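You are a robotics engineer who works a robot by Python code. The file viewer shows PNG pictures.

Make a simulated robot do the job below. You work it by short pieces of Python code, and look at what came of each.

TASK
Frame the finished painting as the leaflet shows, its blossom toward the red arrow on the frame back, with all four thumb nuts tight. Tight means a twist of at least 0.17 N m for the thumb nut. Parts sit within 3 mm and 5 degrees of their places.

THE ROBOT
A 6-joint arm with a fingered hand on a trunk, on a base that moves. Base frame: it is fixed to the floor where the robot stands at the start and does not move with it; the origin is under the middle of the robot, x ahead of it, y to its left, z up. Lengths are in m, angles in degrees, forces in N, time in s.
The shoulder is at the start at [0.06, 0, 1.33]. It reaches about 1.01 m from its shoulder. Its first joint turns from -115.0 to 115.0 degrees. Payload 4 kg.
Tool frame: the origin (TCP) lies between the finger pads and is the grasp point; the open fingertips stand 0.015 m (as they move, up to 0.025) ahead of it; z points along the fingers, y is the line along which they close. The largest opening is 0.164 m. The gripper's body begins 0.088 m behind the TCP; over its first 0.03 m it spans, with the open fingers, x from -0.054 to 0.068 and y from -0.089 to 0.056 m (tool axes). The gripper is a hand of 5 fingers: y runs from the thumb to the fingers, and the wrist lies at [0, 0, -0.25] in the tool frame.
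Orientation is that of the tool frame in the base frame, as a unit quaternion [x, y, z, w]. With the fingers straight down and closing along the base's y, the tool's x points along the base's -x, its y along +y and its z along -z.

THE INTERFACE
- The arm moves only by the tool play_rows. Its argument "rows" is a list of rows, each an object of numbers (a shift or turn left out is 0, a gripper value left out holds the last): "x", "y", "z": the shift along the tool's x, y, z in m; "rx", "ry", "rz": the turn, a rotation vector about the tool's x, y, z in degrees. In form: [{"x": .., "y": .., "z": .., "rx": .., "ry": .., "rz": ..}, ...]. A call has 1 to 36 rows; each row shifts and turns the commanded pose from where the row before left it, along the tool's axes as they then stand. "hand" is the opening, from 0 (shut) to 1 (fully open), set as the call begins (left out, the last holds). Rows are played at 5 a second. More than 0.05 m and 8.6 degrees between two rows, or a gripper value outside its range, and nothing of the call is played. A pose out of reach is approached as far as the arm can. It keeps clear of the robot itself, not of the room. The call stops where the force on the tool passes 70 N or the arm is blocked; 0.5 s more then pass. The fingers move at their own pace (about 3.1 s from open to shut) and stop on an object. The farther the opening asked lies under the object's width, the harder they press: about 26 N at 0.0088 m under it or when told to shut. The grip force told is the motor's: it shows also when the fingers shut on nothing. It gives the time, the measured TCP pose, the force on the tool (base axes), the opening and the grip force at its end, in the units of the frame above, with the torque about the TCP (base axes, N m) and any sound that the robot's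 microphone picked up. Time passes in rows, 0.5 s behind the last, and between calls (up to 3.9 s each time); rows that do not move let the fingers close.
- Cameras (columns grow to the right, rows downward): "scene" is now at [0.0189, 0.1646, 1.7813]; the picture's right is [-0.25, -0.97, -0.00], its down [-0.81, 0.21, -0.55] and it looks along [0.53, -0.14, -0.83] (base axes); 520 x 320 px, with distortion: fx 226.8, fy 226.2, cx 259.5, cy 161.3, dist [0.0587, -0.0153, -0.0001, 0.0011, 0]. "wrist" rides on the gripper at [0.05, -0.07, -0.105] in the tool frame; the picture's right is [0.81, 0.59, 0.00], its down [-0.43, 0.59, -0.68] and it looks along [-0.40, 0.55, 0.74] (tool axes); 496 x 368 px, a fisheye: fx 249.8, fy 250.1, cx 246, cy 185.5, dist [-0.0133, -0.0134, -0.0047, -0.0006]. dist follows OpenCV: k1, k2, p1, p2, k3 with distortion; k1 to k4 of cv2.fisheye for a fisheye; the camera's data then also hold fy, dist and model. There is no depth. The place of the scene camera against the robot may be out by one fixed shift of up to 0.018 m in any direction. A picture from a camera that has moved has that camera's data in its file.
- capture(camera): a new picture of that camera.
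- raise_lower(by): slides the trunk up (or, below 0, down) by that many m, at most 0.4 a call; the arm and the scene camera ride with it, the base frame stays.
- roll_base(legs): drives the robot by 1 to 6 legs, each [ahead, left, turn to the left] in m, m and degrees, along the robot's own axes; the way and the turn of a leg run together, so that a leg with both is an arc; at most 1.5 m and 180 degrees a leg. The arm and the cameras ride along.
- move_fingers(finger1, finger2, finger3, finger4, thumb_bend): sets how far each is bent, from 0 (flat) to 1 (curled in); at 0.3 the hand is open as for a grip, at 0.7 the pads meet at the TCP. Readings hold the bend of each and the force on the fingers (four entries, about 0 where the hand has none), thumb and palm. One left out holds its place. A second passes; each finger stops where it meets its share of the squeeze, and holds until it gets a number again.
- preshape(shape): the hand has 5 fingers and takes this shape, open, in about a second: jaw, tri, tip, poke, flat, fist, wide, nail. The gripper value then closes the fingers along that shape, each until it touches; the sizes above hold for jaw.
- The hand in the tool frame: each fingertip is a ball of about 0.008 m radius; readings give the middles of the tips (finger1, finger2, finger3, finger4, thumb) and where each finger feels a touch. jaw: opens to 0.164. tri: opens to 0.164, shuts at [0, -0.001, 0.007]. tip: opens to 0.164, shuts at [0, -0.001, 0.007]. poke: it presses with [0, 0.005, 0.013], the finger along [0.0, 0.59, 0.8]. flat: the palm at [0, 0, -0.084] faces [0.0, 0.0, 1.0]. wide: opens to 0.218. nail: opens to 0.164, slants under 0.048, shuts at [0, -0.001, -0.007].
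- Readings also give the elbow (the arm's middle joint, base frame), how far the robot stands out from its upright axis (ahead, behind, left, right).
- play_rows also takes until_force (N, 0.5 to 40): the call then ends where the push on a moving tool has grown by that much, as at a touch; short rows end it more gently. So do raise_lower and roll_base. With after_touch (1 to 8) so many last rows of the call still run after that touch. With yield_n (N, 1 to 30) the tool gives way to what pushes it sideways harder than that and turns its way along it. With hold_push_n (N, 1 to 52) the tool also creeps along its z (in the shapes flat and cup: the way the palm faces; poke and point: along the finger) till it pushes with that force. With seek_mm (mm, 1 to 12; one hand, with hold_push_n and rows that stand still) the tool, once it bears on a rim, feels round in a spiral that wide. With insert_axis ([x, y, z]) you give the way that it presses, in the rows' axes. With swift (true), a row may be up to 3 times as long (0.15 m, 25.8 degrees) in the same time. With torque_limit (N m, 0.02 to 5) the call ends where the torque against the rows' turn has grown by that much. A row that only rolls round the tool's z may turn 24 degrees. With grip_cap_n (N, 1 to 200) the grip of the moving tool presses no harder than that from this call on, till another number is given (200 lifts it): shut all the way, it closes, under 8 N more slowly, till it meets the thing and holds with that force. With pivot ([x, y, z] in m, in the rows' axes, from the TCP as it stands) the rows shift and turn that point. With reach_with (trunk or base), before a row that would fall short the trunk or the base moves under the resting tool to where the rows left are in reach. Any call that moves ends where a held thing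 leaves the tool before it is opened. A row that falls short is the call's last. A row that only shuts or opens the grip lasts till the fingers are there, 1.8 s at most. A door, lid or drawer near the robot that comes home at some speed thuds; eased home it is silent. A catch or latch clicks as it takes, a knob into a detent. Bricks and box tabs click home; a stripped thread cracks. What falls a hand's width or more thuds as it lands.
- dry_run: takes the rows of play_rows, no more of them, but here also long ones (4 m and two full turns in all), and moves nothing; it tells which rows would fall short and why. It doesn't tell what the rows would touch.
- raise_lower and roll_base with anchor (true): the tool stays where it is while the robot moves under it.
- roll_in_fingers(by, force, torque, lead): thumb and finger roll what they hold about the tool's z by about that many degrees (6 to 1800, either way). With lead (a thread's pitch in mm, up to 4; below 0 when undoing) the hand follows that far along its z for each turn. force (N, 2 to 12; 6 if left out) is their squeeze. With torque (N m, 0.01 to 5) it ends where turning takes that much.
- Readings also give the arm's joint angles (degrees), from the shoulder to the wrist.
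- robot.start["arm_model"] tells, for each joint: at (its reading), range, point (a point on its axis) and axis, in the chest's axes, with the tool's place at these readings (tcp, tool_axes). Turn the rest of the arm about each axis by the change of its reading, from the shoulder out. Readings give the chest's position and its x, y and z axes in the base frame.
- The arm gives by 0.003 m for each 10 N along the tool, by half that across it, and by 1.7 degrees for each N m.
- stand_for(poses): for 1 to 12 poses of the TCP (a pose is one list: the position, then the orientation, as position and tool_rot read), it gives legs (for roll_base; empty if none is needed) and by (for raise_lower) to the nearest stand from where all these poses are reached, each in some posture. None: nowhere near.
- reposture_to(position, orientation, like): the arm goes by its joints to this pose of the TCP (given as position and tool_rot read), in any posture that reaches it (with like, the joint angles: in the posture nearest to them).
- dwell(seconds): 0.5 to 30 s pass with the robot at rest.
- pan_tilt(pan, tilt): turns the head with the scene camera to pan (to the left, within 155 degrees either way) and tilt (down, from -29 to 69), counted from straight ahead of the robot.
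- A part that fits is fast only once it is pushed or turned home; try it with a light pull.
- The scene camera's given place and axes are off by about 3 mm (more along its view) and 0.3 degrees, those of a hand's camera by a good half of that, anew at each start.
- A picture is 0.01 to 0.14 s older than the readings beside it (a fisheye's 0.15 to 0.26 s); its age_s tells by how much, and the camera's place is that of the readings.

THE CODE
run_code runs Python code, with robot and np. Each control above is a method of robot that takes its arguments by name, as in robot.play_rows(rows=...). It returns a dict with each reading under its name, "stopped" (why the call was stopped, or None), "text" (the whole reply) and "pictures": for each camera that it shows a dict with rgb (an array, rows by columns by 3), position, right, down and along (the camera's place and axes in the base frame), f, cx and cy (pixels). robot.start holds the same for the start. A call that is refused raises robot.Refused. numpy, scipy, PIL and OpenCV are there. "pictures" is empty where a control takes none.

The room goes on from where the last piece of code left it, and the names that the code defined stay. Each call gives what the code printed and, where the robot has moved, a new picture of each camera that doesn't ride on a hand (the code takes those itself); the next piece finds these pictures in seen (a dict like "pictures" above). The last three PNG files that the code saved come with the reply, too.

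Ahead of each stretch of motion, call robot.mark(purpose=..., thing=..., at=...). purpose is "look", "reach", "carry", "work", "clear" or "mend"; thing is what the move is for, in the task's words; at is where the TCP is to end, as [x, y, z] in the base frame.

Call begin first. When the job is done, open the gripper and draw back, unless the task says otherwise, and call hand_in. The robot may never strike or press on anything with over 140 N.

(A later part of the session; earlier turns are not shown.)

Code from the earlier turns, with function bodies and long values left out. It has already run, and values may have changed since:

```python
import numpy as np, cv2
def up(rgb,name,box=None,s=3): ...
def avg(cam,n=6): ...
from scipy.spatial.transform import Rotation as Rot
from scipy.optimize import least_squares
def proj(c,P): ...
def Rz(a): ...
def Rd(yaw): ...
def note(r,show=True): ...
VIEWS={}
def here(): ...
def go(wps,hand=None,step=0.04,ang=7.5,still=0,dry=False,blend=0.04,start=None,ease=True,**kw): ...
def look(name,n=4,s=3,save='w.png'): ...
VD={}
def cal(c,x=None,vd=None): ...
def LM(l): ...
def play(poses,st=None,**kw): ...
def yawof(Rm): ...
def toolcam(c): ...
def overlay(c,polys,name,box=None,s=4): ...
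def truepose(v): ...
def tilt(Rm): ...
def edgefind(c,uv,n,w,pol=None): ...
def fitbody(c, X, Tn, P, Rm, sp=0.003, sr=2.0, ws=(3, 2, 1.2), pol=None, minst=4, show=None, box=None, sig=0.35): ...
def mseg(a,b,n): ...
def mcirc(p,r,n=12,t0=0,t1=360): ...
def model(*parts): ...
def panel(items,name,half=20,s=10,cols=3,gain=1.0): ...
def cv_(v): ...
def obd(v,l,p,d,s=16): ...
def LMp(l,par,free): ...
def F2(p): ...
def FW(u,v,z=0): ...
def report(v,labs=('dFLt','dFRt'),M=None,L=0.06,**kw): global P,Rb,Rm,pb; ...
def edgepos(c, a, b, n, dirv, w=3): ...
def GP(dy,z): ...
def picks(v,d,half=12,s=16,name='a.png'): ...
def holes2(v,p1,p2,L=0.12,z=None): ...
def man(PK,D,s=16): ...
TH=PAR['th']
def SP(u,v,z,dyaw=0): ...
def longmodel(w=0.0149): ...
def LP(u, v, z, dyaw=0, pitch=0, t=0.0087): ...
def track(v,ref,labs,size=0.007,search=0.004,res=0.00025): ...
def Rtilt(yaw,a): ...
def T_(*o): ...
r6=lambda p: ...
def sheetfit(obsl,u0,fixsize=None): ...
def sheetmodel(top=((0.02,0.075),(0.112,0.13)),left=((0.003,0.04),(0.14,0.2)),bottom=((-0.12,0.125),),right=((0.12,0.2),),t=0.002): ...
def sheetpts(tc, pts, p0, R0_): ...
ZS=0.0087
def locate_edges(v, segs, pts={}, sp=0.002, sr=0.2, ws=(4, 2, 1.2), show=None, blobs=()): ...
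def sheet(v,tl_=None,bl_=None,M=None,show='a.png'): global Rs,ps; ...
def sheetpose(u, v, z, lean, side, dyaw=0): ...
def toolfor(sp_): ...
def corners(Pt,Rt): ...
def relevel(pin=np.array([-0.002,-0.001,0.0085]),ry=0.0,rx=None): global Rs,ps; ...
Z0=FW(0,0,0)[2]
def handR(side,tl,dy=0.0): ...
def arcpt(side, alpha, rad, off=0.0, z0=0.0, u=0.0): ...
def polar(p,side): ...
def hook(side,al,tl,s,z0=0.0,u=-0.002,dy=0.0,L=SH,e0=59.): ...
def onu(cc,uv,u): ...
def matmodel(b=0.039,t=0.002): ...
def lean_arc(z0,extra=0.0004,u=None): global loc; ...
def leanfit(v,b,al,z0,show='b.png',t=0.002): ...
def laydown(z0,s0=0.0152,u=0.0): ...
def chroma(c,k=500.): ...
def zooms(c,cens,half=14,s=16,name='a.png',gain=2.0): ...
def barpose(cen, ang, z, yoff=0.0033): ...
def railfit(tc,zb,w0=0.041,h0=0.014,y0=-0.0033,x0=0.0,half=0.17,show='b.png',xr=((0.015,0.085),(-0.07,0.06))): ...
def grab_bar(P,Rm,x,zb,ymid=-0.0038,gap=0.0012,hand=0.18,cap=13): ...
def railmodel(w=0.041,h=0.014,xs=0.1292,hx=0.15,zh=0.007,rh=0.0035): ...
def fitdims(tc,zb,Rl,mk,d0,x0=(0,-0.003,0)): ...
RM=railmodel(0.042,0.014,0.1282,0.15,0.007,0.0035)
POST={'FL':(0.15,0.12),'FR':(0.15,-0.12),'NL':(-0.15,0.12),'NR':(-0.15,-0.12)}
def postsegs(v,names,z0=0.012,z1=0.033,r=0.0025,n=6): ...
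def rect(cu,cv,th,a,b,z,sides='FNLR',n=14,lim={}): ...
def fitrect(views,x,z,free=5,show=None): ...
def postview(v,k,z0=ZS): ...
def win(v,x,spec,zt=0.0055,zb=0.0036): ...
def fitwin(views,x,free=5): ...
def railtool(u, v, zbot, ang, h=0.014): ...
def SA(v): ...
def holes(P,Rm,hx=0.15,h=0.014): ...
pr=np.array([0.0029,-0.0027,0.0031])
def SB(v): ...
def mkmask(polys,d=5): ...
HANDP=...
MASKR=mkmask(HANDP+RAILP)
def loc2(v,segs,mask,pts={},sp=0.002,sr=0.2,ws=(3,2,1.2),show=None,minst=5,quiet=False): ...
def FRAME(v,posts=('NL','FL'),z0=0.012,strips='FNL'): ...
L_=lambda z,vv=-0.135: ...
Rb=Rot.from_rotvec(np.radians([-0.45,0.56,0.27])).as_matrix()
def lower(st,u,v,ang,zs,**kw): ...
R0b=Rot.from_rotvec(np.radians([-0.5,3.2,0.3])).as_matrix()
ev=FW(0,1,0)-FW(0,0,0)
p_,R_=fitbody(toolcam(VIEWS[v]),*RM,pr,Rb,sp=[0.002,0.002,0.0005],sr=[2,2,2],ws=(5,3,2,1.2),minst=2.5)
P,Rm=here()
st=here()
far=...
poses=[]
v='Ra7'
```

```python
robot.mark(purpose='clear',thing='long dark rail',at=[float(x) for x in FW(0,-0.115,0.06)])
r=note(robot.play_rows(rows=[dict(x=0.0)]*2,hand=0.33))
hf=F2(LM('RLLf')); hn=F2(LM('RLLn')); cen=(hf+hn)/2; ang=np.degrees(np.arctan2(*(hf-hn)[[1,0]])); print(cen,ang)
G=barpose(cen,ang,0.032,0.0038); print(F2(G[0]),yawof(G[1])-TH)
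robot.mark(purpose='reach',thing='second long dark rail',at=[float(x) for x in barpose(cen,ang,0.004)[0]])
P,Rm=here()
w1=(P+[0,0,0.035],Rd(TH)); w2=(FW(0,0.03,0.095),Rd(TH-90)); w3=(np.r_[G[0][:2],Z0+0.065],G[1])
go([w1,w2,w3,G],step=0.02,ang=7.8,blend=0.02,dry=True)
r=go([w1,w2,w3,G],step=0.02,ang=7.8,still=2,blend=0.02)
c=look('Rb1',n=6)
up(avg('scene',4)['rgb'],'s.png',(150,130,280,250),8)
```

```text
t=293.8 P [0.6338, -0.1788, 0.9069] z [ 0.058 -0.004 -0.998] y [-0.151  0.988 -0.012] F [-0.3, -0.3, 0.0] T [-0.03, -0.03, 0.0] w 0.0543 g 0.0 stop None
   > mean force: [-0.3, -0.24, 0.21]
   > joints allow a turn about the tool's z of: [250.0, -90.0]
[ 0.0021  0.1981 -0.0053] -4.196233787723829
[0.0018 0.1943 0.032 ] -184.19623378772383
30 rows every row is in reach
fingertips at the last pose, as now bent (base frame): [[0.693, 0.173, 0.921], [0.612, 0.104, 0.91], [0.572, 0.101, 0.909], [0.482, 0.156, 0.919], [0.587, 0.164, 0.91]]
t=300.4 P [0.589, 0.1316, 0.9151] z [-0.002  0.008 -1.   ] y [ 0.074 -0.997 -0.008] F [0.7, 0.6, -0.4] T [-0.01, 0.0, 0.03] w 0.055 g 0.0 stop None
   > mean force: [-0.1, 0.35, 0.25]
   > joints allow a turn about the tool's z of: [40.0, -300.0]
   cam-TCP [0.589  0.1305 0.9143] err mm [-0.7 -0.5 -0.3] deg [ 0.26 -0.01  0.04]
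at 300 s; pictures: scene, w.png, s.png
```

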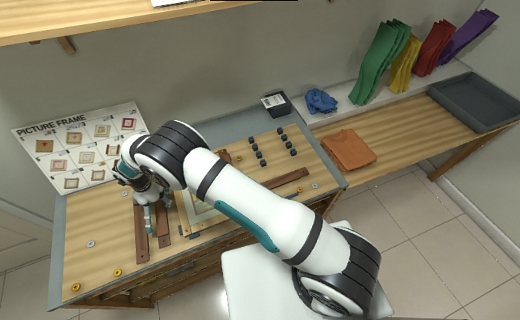

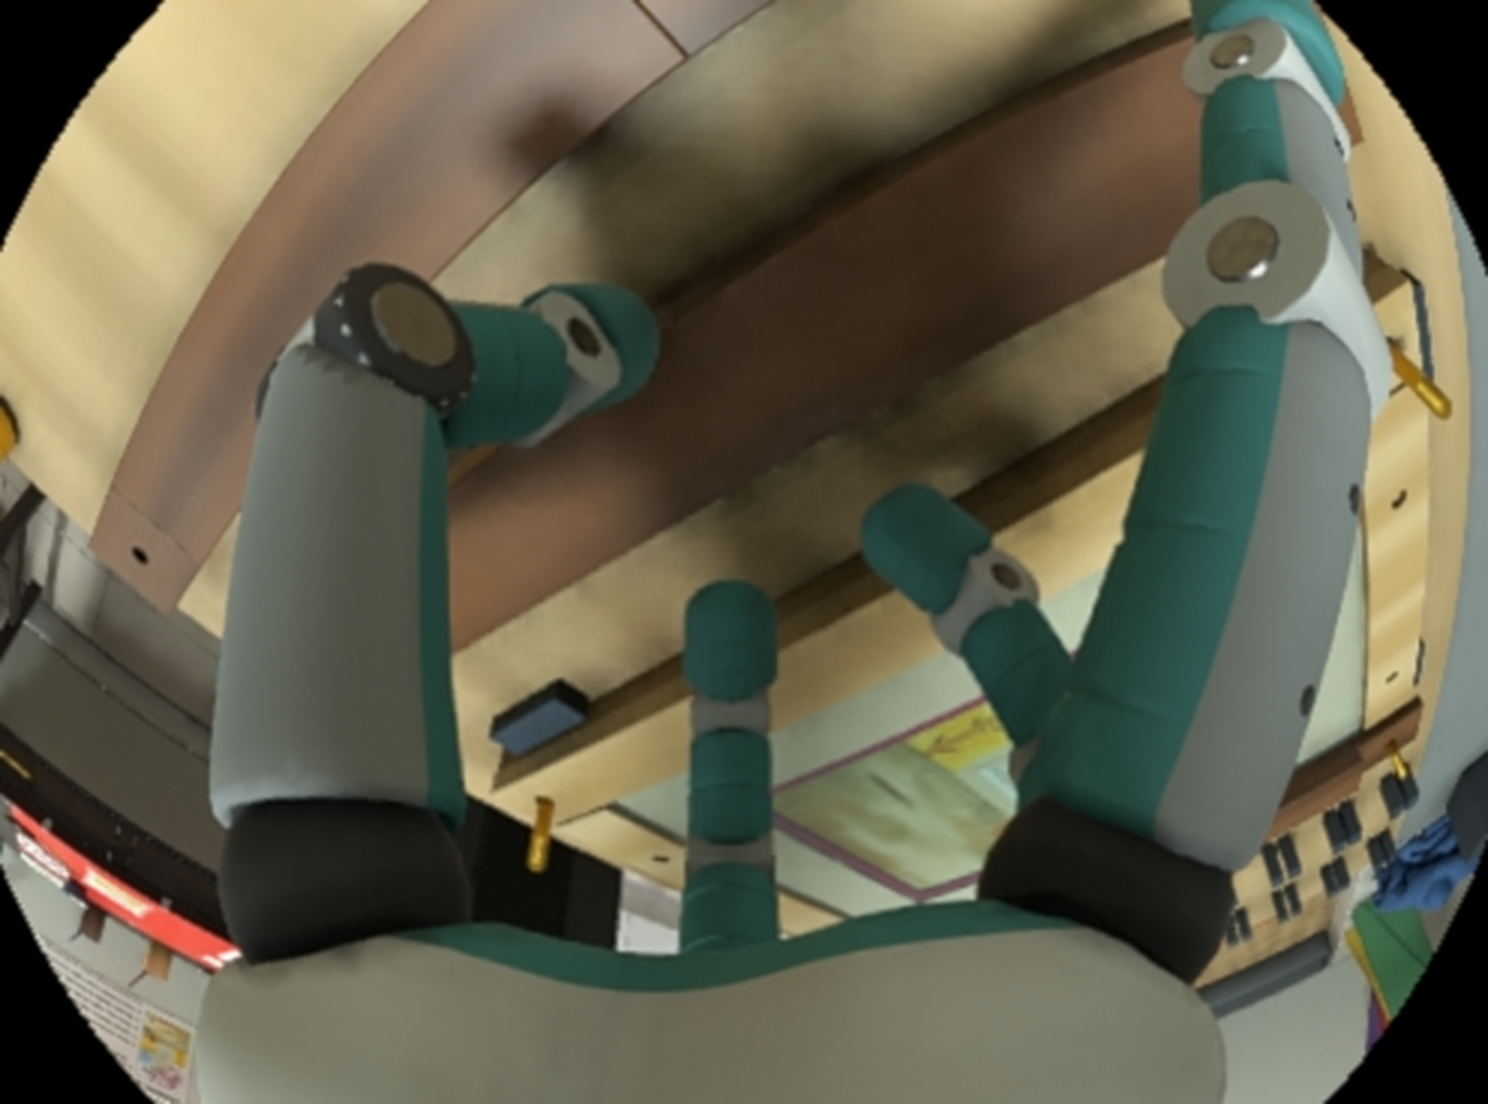

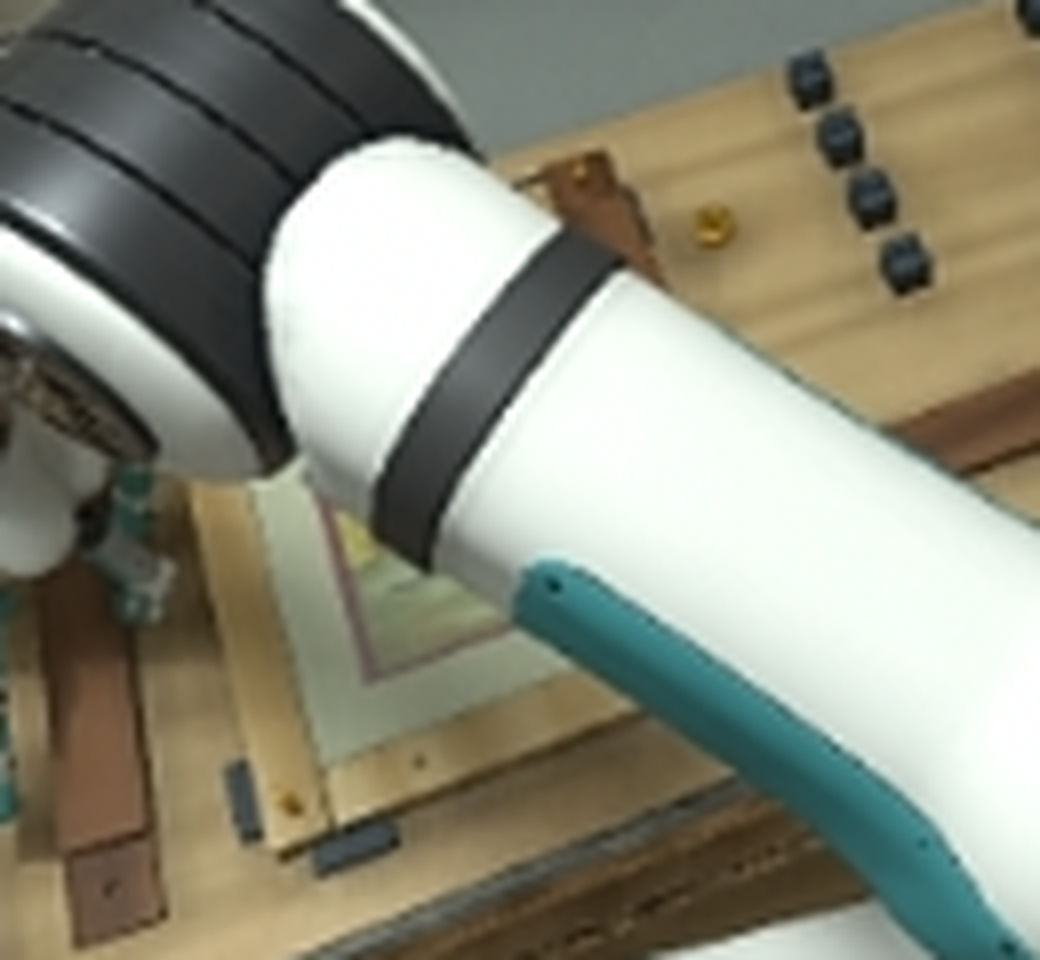

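```python
HOPEN=[[(210,810),(230,500),(255,380),(315,330),(315,290),(375,260),(445,295),(530,290),(610,278),(665,320),(655,380),(530,452),(450,452),(466,810),(472,930),(220,980)],
 [(682,600),(730,575),(780,600),(782,945),(676,960)],[(858,530),(915,478),(975,510),(1040,570),(1078,660),(1010,790),(1005,735),(930,620)],
 [(1185,0),(1330,0),(1350,150),(1400,380),(1375,420),(1350,560),(1255,860),(1235,990),(975,900),(1012,800),(1070,660),(1170,350),(1158,280),(1195,200),(1180,70)],HANDP[-1]]
MASKO=mkmask(HOPEN)
MASKG10=mkmask([[(0,0),(270,0),(275,300),(425,780),(472,930),(220,980),(60,400),(80,150)],[(662,500),(700,470),(790,430),(880,490),(930,550),(1050,690),(1000,790),(985,730),(900,660),(775,560),(782,945),(670,960)],[(1180,0),(1320,0),(1370,180),(1420,390),(1385,560),(1260,870),(1235,990),(975,900),(1040,760),(1195,340),(1185,250),(1212,180)],HANDP[-1]])
MP=dict(wu=0.0003,wv=0.0005,wt=-0.1,wa=0.1021,wb=0.0726,wzt=0.0055,zs=0.0087,sw=0.015,pr=0.0025,ph=0.0359,Fo=0.,Fa=0.,No=0.,Na=0.,Lo=0.,La=0.,Ro=0.,Ra=0.)
MPS=dict(wu=0.002,wv=0.002,wt=0.3,wa=0.0006,wb=0.0006,wzt=0.0004,zs=0.0003,sw=0.0002,pr=0.0003,ph=0.0006,Fo=0.0008,Fa=0.3,No=0.0008,Na=0.3,Lo=0.0008,La=0.2,Ro=0.0008,Ra=0.2); MP0=dict(MP)
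def lmk(cp,spec,m):
    # landmark edges in frame coordinates for a camera at cp
    parts=[]; lab=[]
    def add(l,p): parts.append(p); lab.extend([l]*len(p[0]))
    R_=Rz(m['wt']); c0=np.array([m['wu'],m['wv'],0]); a,b=m['wa'],m['wb']
    for k in spec.get('win',''):
        out={'F':cp[0]>0.102,'N':cp[0]<-0.102,'L':cp[1]>0.073,'R':cp[1]<-0.073}[k]; z=m['wzt']-(0 if out else 0.0019)
        A,B,n={'F':((a,-0.069,z),(a,0.069,z),22),'N':((-a,-0.069,z),(-a,0.069,z),22),'L':((-0.098,b,z),(0.098,b,z),30),'R':((-0.098,-b,z),(0.098,-b,z),30)}[k]
        add('w'+k,mseg(c0+R_@A,c0+R_@B,n))
    for e,l0,l1 in spec.get('strips',[]):
        k=e[0]; sg=1 if k in 'FL' else -1; d=sg*((0.15 if k in 'FN' else 0.12)+(m['sw'] if e[1]=='o' else -m['sw']))+m[k+'o']; t=np.radians(m[k+'a']); n=max(3,int(abs(l1-l0)/0.009))
        Q=(lambda l:(d-t*l,l,m['zs'])) if k in 'FN' else (lambda l:(l,d+t*l,m['zs']))
        add(e,mseg(Q(l0),Q(l1),n))
    for k,z0 in spec.get('posts',{}).items():
        p=np.array(POST[k]); d=p-cp[:2]; t=np.array([-d[1],d[0]])/np.linalg.norm(d); az=np.degrees(np.arctan2(d[1],d[0]))
        for s_ in (-1,1): add('p'+k,mseg((*(p+s_*m['pr']*t),z0+0.003),(*(p+s_*m['pr']*t),0.0335),8))
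        add('t'+k,mcirc((*p,m['ph']-0.0004),m['pr']-0.0003,5,az-35,az+35))
    X,T=model(*parts); Rf=Rz(TH); return FW(0,0,0)+X@Rf.T,T@Rf.T,np.array(lab)
def edgeBA(views,free=True,show={},ws=(3,2,1.2),sp=0.0015,sr=0.2,minst=5):
    keys=list(MP) if free else []; vs=list(views); x=np.r_[[MP[k] for k in keys],np.concatenate([VD.get(v,np.zeros(6)) for v in vs])]
    cps={v:F2(cv_(v)['position']) for v in vs}
    def un(x): return {**MP,**dict(zip(keys,x))},{v:x[len(keys)+6*i:len(keys)+6*i+6] for i,v in enumerate(vs)}
    for w in ws:
        m,vd=un(x); D={}
        for v in vs:
            spec,mask=views[v]; cc=cal(VIEWS[v],None,vd[v]); X,Tn,lab=lmk(cps[v],spec,m); uv=proj(cc,X); t=proj(cc,X+1e-4*Tn)-uv; t/=np.linalg.norm(t,axis=1)[:,None]; n=np.stack([-t[:,1],t[:,0]],1)
            ij=np.round(uv*3+1).astype(int); vis=(ij[:,0]>8)&(ij[:,0]<1480)&(ij[:,1]>6)&(ij[:,1]<1096); vis[vis]=mask[ij[vis,1],ij[vis,0]]==0
            off,s_=edgefind(cc,uv,n,w); ok=vis&(s_>minst); wt=np.array([0.35 if l[0] in 'pt' else 0.6 for l in lab]); D[v]=(uv+off[:,None]*n,n,ok,lab,wt)
        def f(x,split=False):
            m,vd=un(x); out=[]
            for v in vs:
                q,n,ok,lab,wt=D[v]; e=((proj(cal(VIEWS[v],None,vd[v]),lmk(cps[v],views[v][0],m)[0])-q)*n).sum(1); out.append(e if split else (e/wt)[ok])
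            if split: return out
            return np.r_[np.concatenate(out),[(m[k]-MP0[k])/MPS[k] for k in keys],np.concatenate([np.r_[vd[v][:3]/sp,vd[v][3:]/np.radians(sr)] for v in vs])]
        s=least_squares(f,x,loss='soft_l1',f_scale=1.0,x_scale=np.r_[[MPS[k] for k in keys],([1e-3]*3+[3e-3]*3)*len(vs)],max_nfev=12); x=s.x
    m,vd=un(x); MP.update(m); VD.update(vd); sd=np.sqrt(np.diag(np.linalg.inv(s.jac.T@s.jac)))
    if free: print({k:round(float(m[k]*(1 if k[1] in 'at' and k not in('wa',) else 1e3)),2) for k in keys})
    for i,(v,e) in enumerate(zip(vs,f(x,True))):
        q,n,ok,lab,wt=D[v]; P,Rm=truepose(v)
        print(v,'n',ok.sum(),{str(l):round(float(np.sqrt(np.mean(e[ok&(lab==l)]**2))),2) for l in np.unique(lab[ok])})
        print('   vd',(vd[v][:3]*1e3).round(1),np.degrees(vd[v][3:]).round(2),'sd',(sd[len(keys)+6*i:][:3]*1e3).round(2),'pose',F2(P).round(4),'yaw-TH %.2f'%(yawof(Rm)-TH),tilt(Rm))
        if v in show: overlay(cv_(v),[(lmk(cps[v],views[v][0],m)[0][ok],(255,0,0))],show[v],None,3)
    return P,Rm
STD=[('Fi',-0.095,0.095),('Fo',-0.08,0.08),('Ni',-0.095,0.095),('No',-0.08,0.08),('Li',-0.13,0.13)]
BV={'Ra3':(dict(win='FNLR',strips=STD,posts={'NL':ZS,'FL':ZS,'NR':0.027}),MASKR),'Ra4':(dict(win='FNL',strips=STD+[('Ro',-0.16,0.0)],posts={'NL':ZS}),MASKR),
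    'Ra5':(dict(win='FNLR',strips=STD,posts={'NL':ZS}),MASKR),'Ra7':(dict(win='FNLR',strips=STD,posts={'NL':ZS}),MASKR),
    'gl10':(dict(win='FNLR',strips=[('Ri',-0.12,0.1),('Ni',0.03,0.09),('Ro',-0.12,0.1)],posts={'FR':ZS}),MASKG10),
    'Rb1':(dict(win='FNLR',strips=STD+[('Lo',-0.15,0.15)],posts={'NL':ZS,'FL':ZS,'FR':0.016}),MASKO)}
for v in ('Rb1','Ra7'): VD[v]=np.zeros(6)
P,Rm=edgeBA(BV,show={'Rb1':'a.png'})
panel([postview('gl10','FR'),postview('Ra3','NR'),postview('Ra5','NR'),postview('Rb1','FL'),postview('Rb1','NL'),postview('Rb1','FR')],'b.png',half=20,s=11)
```

```text
{'wu': 0.43, 'wv': 2.32, 'wt': -0.12, 'wa': 102.62, 'wb': 73.42, 'wzt': 6.23, 'zs': 8.48, 'sw': 15.04, 'pr': 2.85, 'ph': 36.11, 'Fo': 0.44, 'Fa': -0.01, 'No': -1.41, 'Na': -0.21, 'Lo': 0.52, 'La': -0.17, 'Ro': -0.24, 'Ra': -0.11}
Ra3 n 130 {'Fi': 0.16, 'Fo': 0.21, 'Li': 0.07, 'Ni': 0.13, 'No': 0.22, 'pFL': 0.26, 'pNL': 0.21, 'tNL': 0.05, 'tNR': 0.63, 'wF': 0.27, 'wL': 0.09, 'wR': 0.23}
   vd [-1.   2.7  0.4] [-0.32  0.   -0.04] sd [0.71 0.29 0.52] pose [-0.     -0.1556  0.0609] yaw-TH 0.09 [-0.3  -0.53]
Ra4 n 113 {'Fi': 0.1, 'Fo': 0.27, 'Li': 0.07, 'Ni': 0.14, 'No': 0.19, 'Ro': 0.8, 'pNL': 0.14, 'tNL': 0.11, 'wF': 0.06, 'wL': 0.19}
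   vd [-0.7  0.3 -1.6] [-0.06  0.02 -0.2 ] sd [0.76 0.43 0.56] pose [ 0.0025 -0.1182  0.058 ] yaw-TH 0.04 [-0.01 -0.5 ]
Ra5 n 120 {'Fi': 0.21, 'Fo': 0.52, 'Li': 0.08, 'Ni': 0.11, 'No': 0.14, 'pNL': 0.21, 'tNL': 0.07, 'wF': 0.15, 'wL': 0.12, 'wR': 0.88}
   vd [-0.5  2.   0. ] [-0.32 -0.01 -0.01] sd [0.63 0.43 0.51] pose [ 0.0017 -0.1156  0.0387] yaw-TH 0.33 [-0.45 -0.67]
Ra7 n 129 {'Fi': 0.34, 'Fo': 0.5, 'Li': 0.11, 'Ni': 0.14, 'No': 0.15, 'pNL': 0.29, 'tNL': 0.54, 'wF': 0.16, 'wL': 0.09, 'wR': 0.06}
   vd [-1.3  1.4 -0.2] [-0.11 -0.03  0.03] sd [0.63 0.32 0.47] pose [ 0.0007 -0.1154  0.0248] yaw-TH 0.43 [-0.21 -3.42]
gl10 n 89 {'Ni': 0.04, 'Ri': 0.18, 'Ro': 0.26, 'pFR': 0.08, 'tFR': 0.2, 'wN': 0.15, 'wR': 0.09}
   vd [-0.7  1.9 -0.6] [-0.06 -0.08 -0.01] sd [0.78 0.46 0.38] pose [ 0.0009 -0.1117  0.0294] yaw-TH -179.81 [7.03 0.86]
Rb1 n 164 {'Fi': 0.15, 'Fo': 0.17, 'Li': 0.29, 'Lo': 0.11, 'Ni': 0.3, 'No': 1.29, 'pFL': 0.26, 'pFR': 0.81, 'pNL': 0.29, 'tFL': 0.16, 'tFR': 0.24, 'tNL': 0.06, 'wF': 0.88, 'wL': 0.1, 'wN': 0.13, 'wR': 0.47}
   vd [ 1.2  1.5 -0.4] [-0.18  0.09 -0.01] sd [0.51 0.17 0.42] pose [0.0022 0.1949 0.0316] yaw-TH -184.17 [0.07 0.08]
at 300 s; pictures: a.png, b.png
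```

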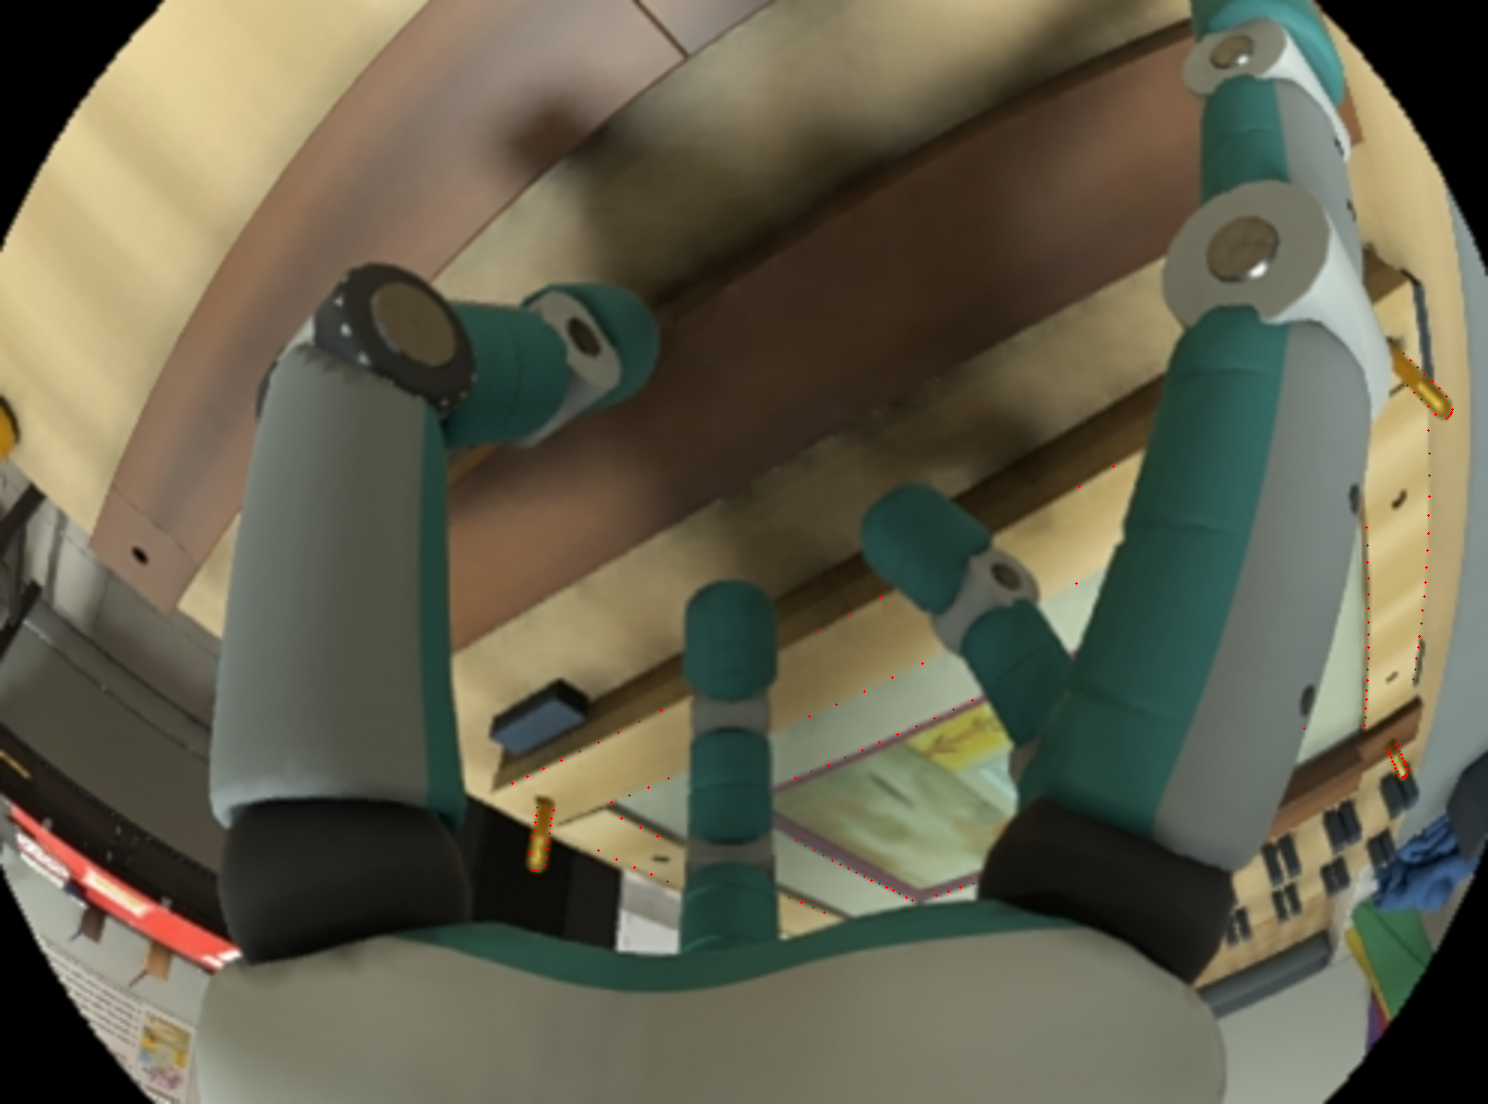

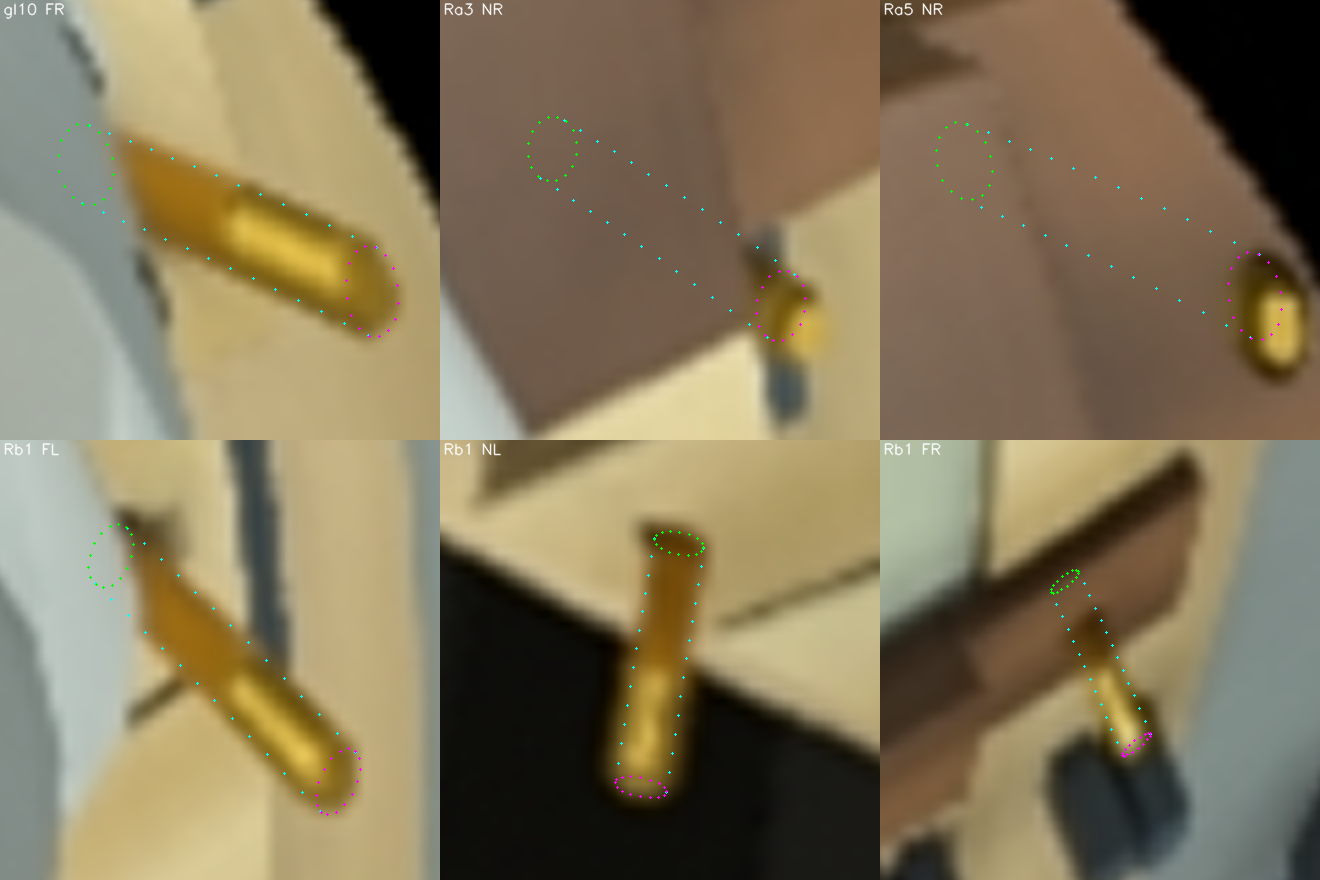

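```python
c=VIEWS['Rb1']; tc=toolcam(c); P,Rm=truepose('Rb1'); zb=P[2]-0.870; print(zb)
x=railfit(tc,zb,w0=0.042,y0=-0.0038,half=0.171,show='b.png')
print('by map',Rm.T@(FW(*cen)-P))
```

```text
0.04415802999248408
n 57 med 0.15481957659829995 y -4.5 yaw -0.09 w 41.3 h 13.6 x -0.3
by map [-0.0003 -0.0031  0.0369]
at 300 s; pictures: b.png
```

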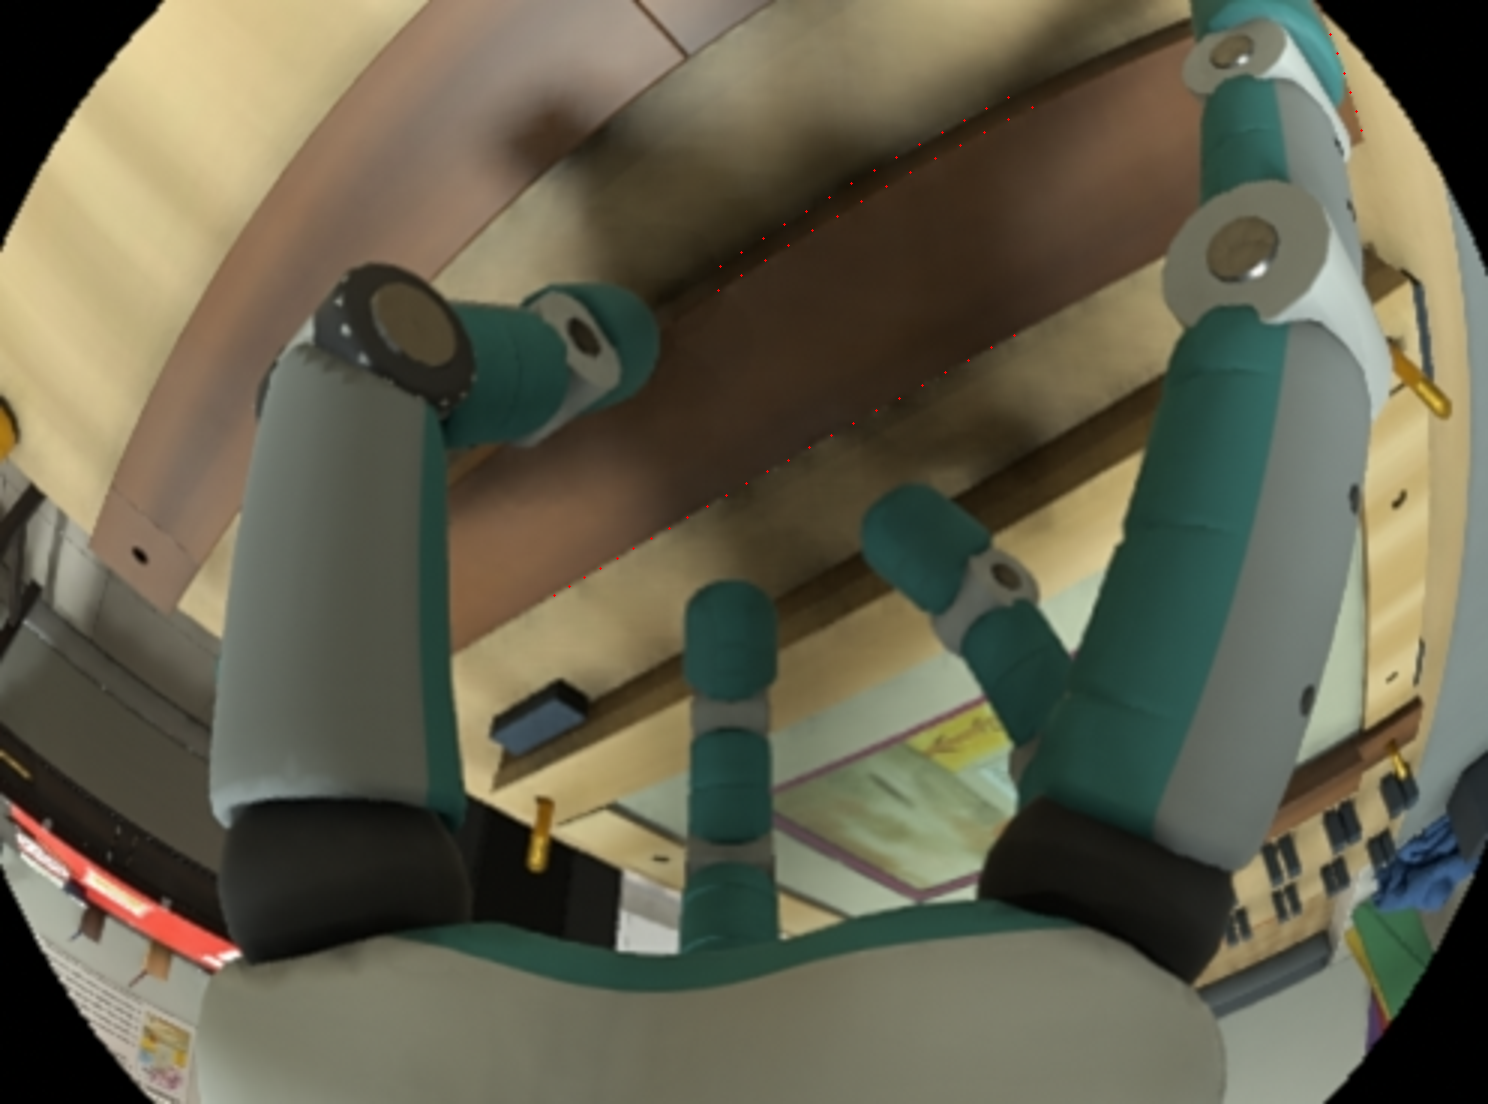

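```python
x[0]=-0.004
r=grab_bar(P,Rm,x,zb)
if r['stopped'] is None and r['gripper_force']>8:
    c=look('Rb2',n=6,save='a.png'); VD['Rb2']=VD['Rb1'].copy()
    P,Rm=edgeBA({'Rb2':(dict(win='FNLR',strips=STD+[('Lo',-0.15,0.15)],posts={'NL':ZS,'FL':ZS,'FR':0.016}),MASKR)},free=False)
    zb=P[2]-0.870; Rl=Rm.T@Rd(yawof(Rm)); tc=toolcam(c)
    xx=fitdims(tc,zb,Rl,lambda w,xs,zh,rh:railmodel(w,0.014,xs,0.15,zh,rh),[0.0415,0.1282,0.007,0.0035])
    print('hole by map',Rm.T@(LM('RLLf')-P))
```

```text
t=302.5 P [0.5899, 0.1307, 0.8867] z [-0.002  0.008 -1.   ] y [ 0.074 -0.997 -0.008] F [0.6, 0.6, -0.4] T [-0.03, -0.01, -0.01] w 0.055 g 0.0 stop None
   > joints allow a turn about the tool's z of: [40.0, -300.0]
   cam-TCP [0.5908 0.1314 0.8863] err mm [ 1.2 -0.5  0.5] deg [0.21 0.06 0.1 ]
t=305.0 P [0.5881, 0.1307, 0.8873] z [-0.002  0.008 -1.   ] y [ 0.074 -0.997 -0.008] F [-0.1, -0.4, -0.3] T [-0.03, 0.0, -0.01] w 0.0462 g 13.5 stop None
   > mean force: [0.11, -0.02, 0.24]
   > touch: [[0.0894, -0.0225, 0.0012], [0.017, 0.0184, 0.0063], [-0.0159, 0.0177, 0.0055], [-0.0914, -0.0239, 0.0032], [0.0005, -0.0235, 0.0061]]
   > joints allow a turn about the tool's z of: [40.0, -300.0]
[0.26, 0.6, 0.6, 0.25, 0.59] [[0.0908, -0.0302, 0.0042], [0.0161, 0.0243, 0.0053], [-0.0167, 0.0245, 0.0064], [-0.0913, -0.0308, 0.0043], [-0.0006, -0.0291, 0.0058]] [1.4, 6.4, 7.8, 1.4, 11.5, 0.0]
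Rb2 n 157 {'Fi': 0.16, 'Fo': 0.22, 'Li': 0.23, 'Lo': 0.18, 'Ni': 0.06, 'No': 0.25, 'pFL': 0.53, 'pFR': 0.71, 'pNL': 0.38, 'tFR': 0.09, 'wF': 0.14, 'wL': 0.33, 'wN': 0.22, 'wR': 0.37}
   vd [-0.   1.8 -2. ] [-0.04  0.15 -0.18] sd [0.5  0.14 0.33] pose [0.0014 0.1948 0.0037] yaw-TH -184.16 [0.22 0.14]
zb 16.3 med 0.134 cost 25.9 [ 1.65 -2.57] 0.22 [ 41.89 128.6    7.     3.51]
hole by map [ 0.1496 -0.0031  0.0081]
at 305 s; pictures: scene, a.png
```

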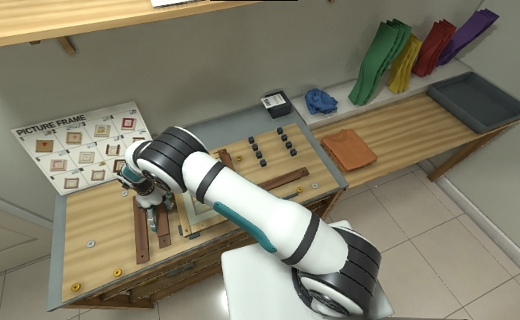

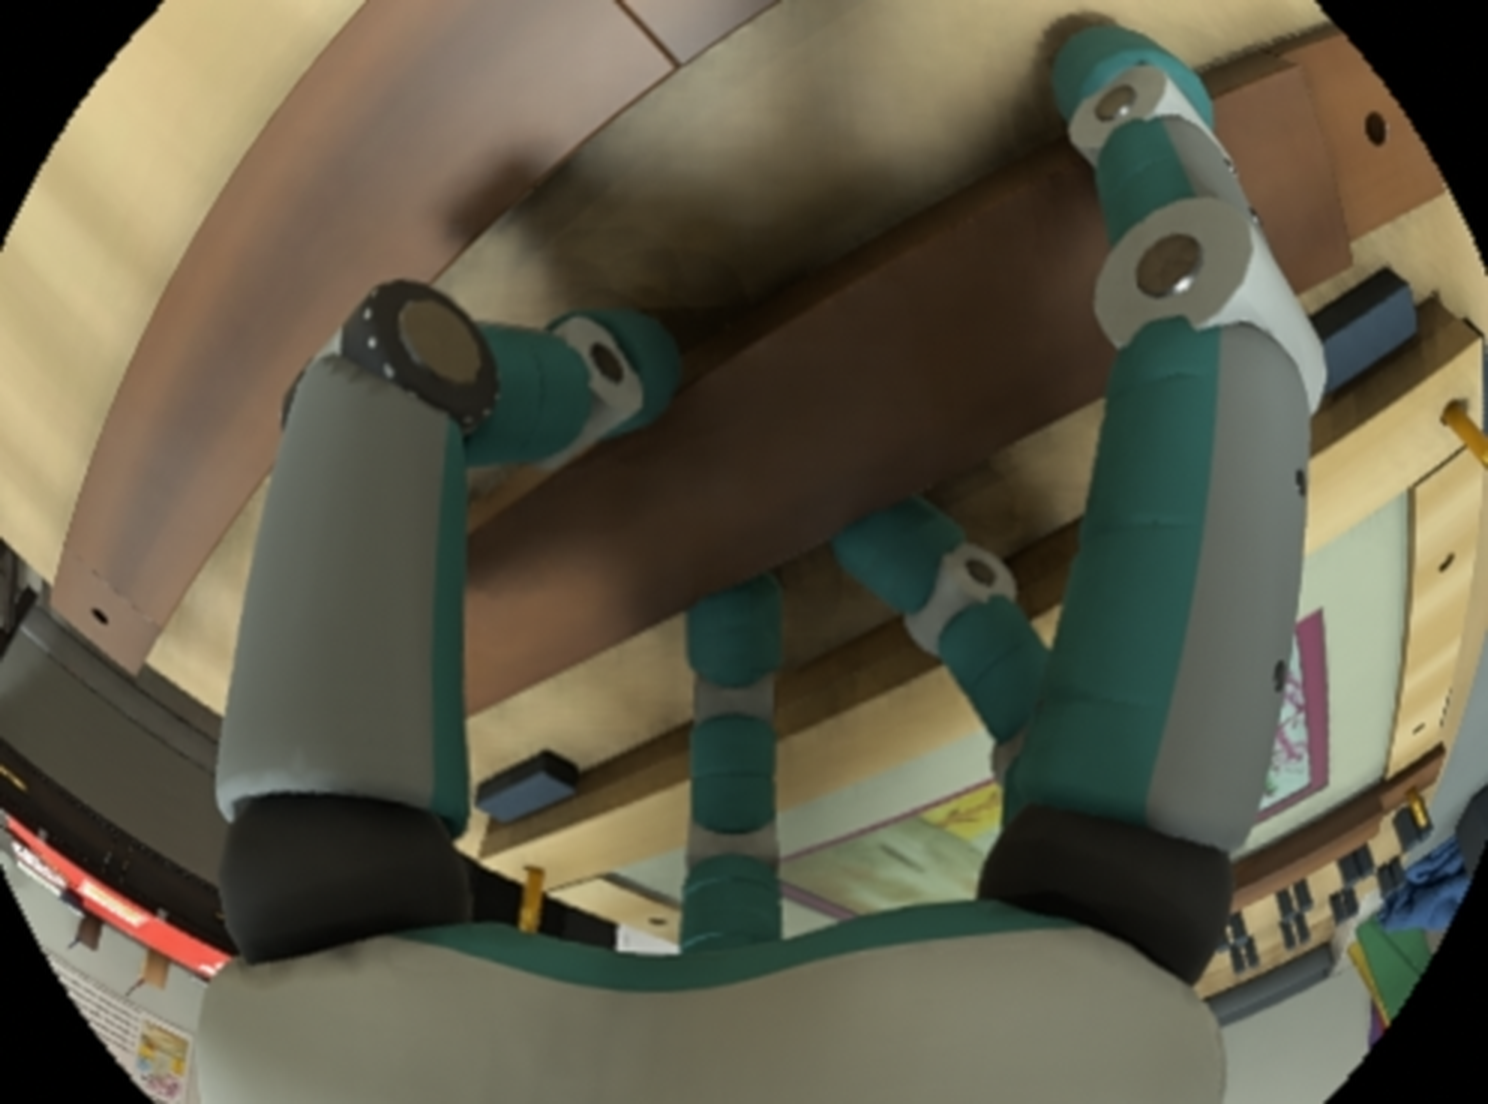

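```python
import inspect
print(Rl)
pr=np.array([0.0014,-0.0026,0.0025]); Rb=Rl@Rz(0.22)
print(holes(P,Rm))
Pt,Rt=railtool(0,0.17,0.043,0)
print(F2(Pt),yawof(Rt)-TH,tilt(Rt))
robot.mark(purpose='carry',thing='second long dark rail',at=[float(a) for a in railtool(0,0.12,0.0087,0)[0]])
A=P+[0,0,0.02]; B=P+[0,0,0.052]
r=go([(A,Rm),(B,Rm),(Pt,Rt)],start=(P,Rm),step=0.012,ang=2,blend=0.015,still=3)
print(r['bend'],r['fingertips'],r['finger forces'])
c=look('Rb3')
```

```text
[[ 1.     -0.      0.0021]
 [-0.      1.      0.0039]
 [-0.0021 -0.0039  1.    ]]
[[ 152.6  185.9  -12.8]
 [-146.6  208.8  -12.8]]
[-0.0014  0.1674  0.0595] -179.78 [0.2  0.15]
t=307.5 P [0.5897, 0.1032, 0.9443] z [-0.004 -0.002 -1.   ] y [ 0.154 -0.988  0.002] F [-0.1, -0.1, -2.2] T [-0.05, 0.01, -0.01] w 0.0456 g 13.3 stop None
   > mean force: [-0.41, -0.08, -1.04]
   > touch: [[0.0903, -0.0234, 0.0023], [0.0162, 0.0175, 0.0058], [-0.0167, 0.0179, 0.0056], [-0.0908, -0.025, 0.0029], [-0.0001, -0.0242, 0.0052]]
   > joints allow a turn about the tool's z of: [40.0, -300.0]
   cam-TCP [0.5908 0.1029 0.9436] err mm [ 0.4 -1.   1.6] deg [-0.43  0.04  0.14]
[0.26, 0.6, 0.6, 0.25, 0.59] [[0.0902, -0.0313, 0.0043], [0.0166, 0.0243, 0.007], [-0.0169, 0.0239, 0.0057], [-0.0913, -0.0308, 0.0043], [-0.0006, -0.0291, 0.0058]] [1.4, 6.9, 7.8, 1.5, 11.8, 0.1]
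at 308 s; pictures: scene, w.png
```

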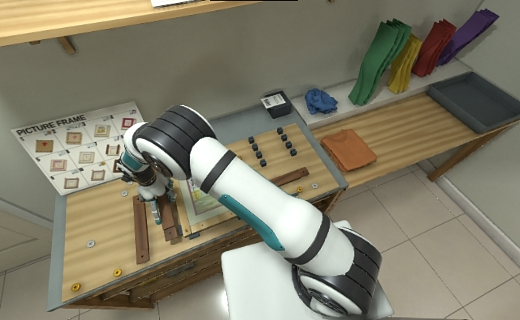

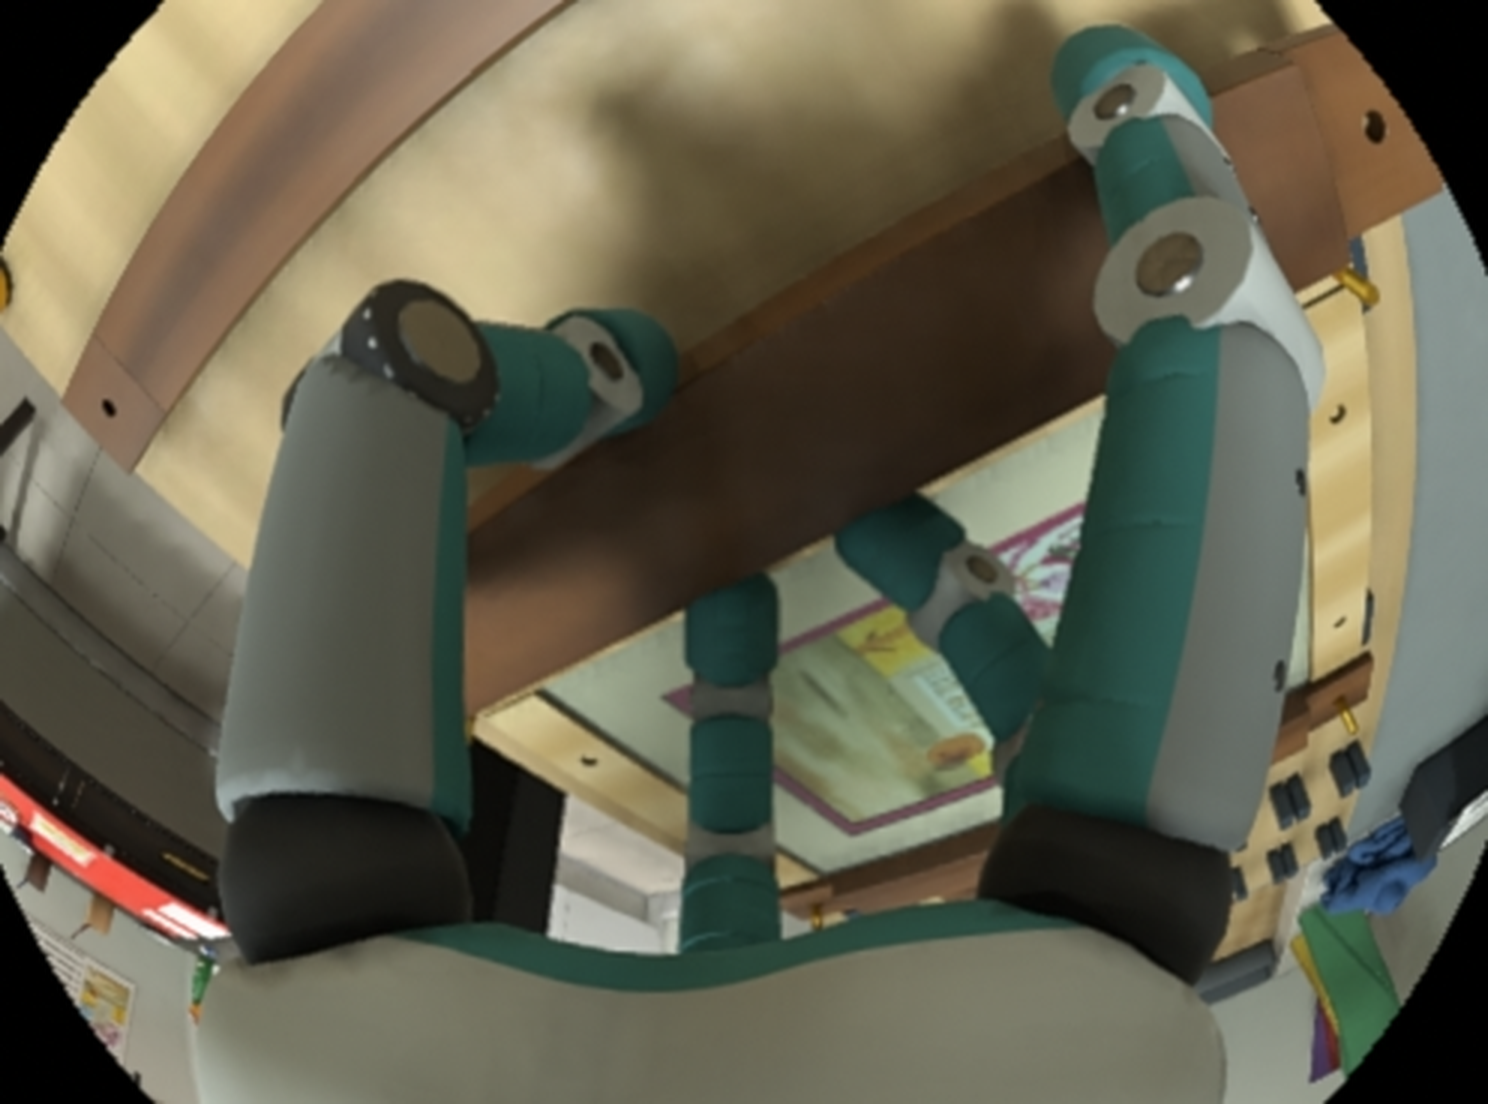

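```python
c=VIEWS['Rb3']; tc=toolcam(c)
res=fitbody(tc,*RM,pr,Rb,sp=[.002,.002,.001],sr=[6,1,2],minst=2.5)
print(res)
up(VIEWS['Rb2']['rgb'],'a.png',None,3)
```

```text
fit n=84/84 med|e| 0.16 px; P [ 0.0028 -0.0019  0.0042] rot [-0.66  0.12 -0.13] sd mm [0.36 0.17 0.3 ] deg [0.3  0.17 0.12]
(array([ 0.0028, -0.0019,  0.0042]), array([[ 1.    , -0.0017,  0.0043],
       [ 0.0016,  0.9999,  0.0154],
       [-0.0043, -0.0154,  0.9999]]))
at 308 s; pictures: a.png
```

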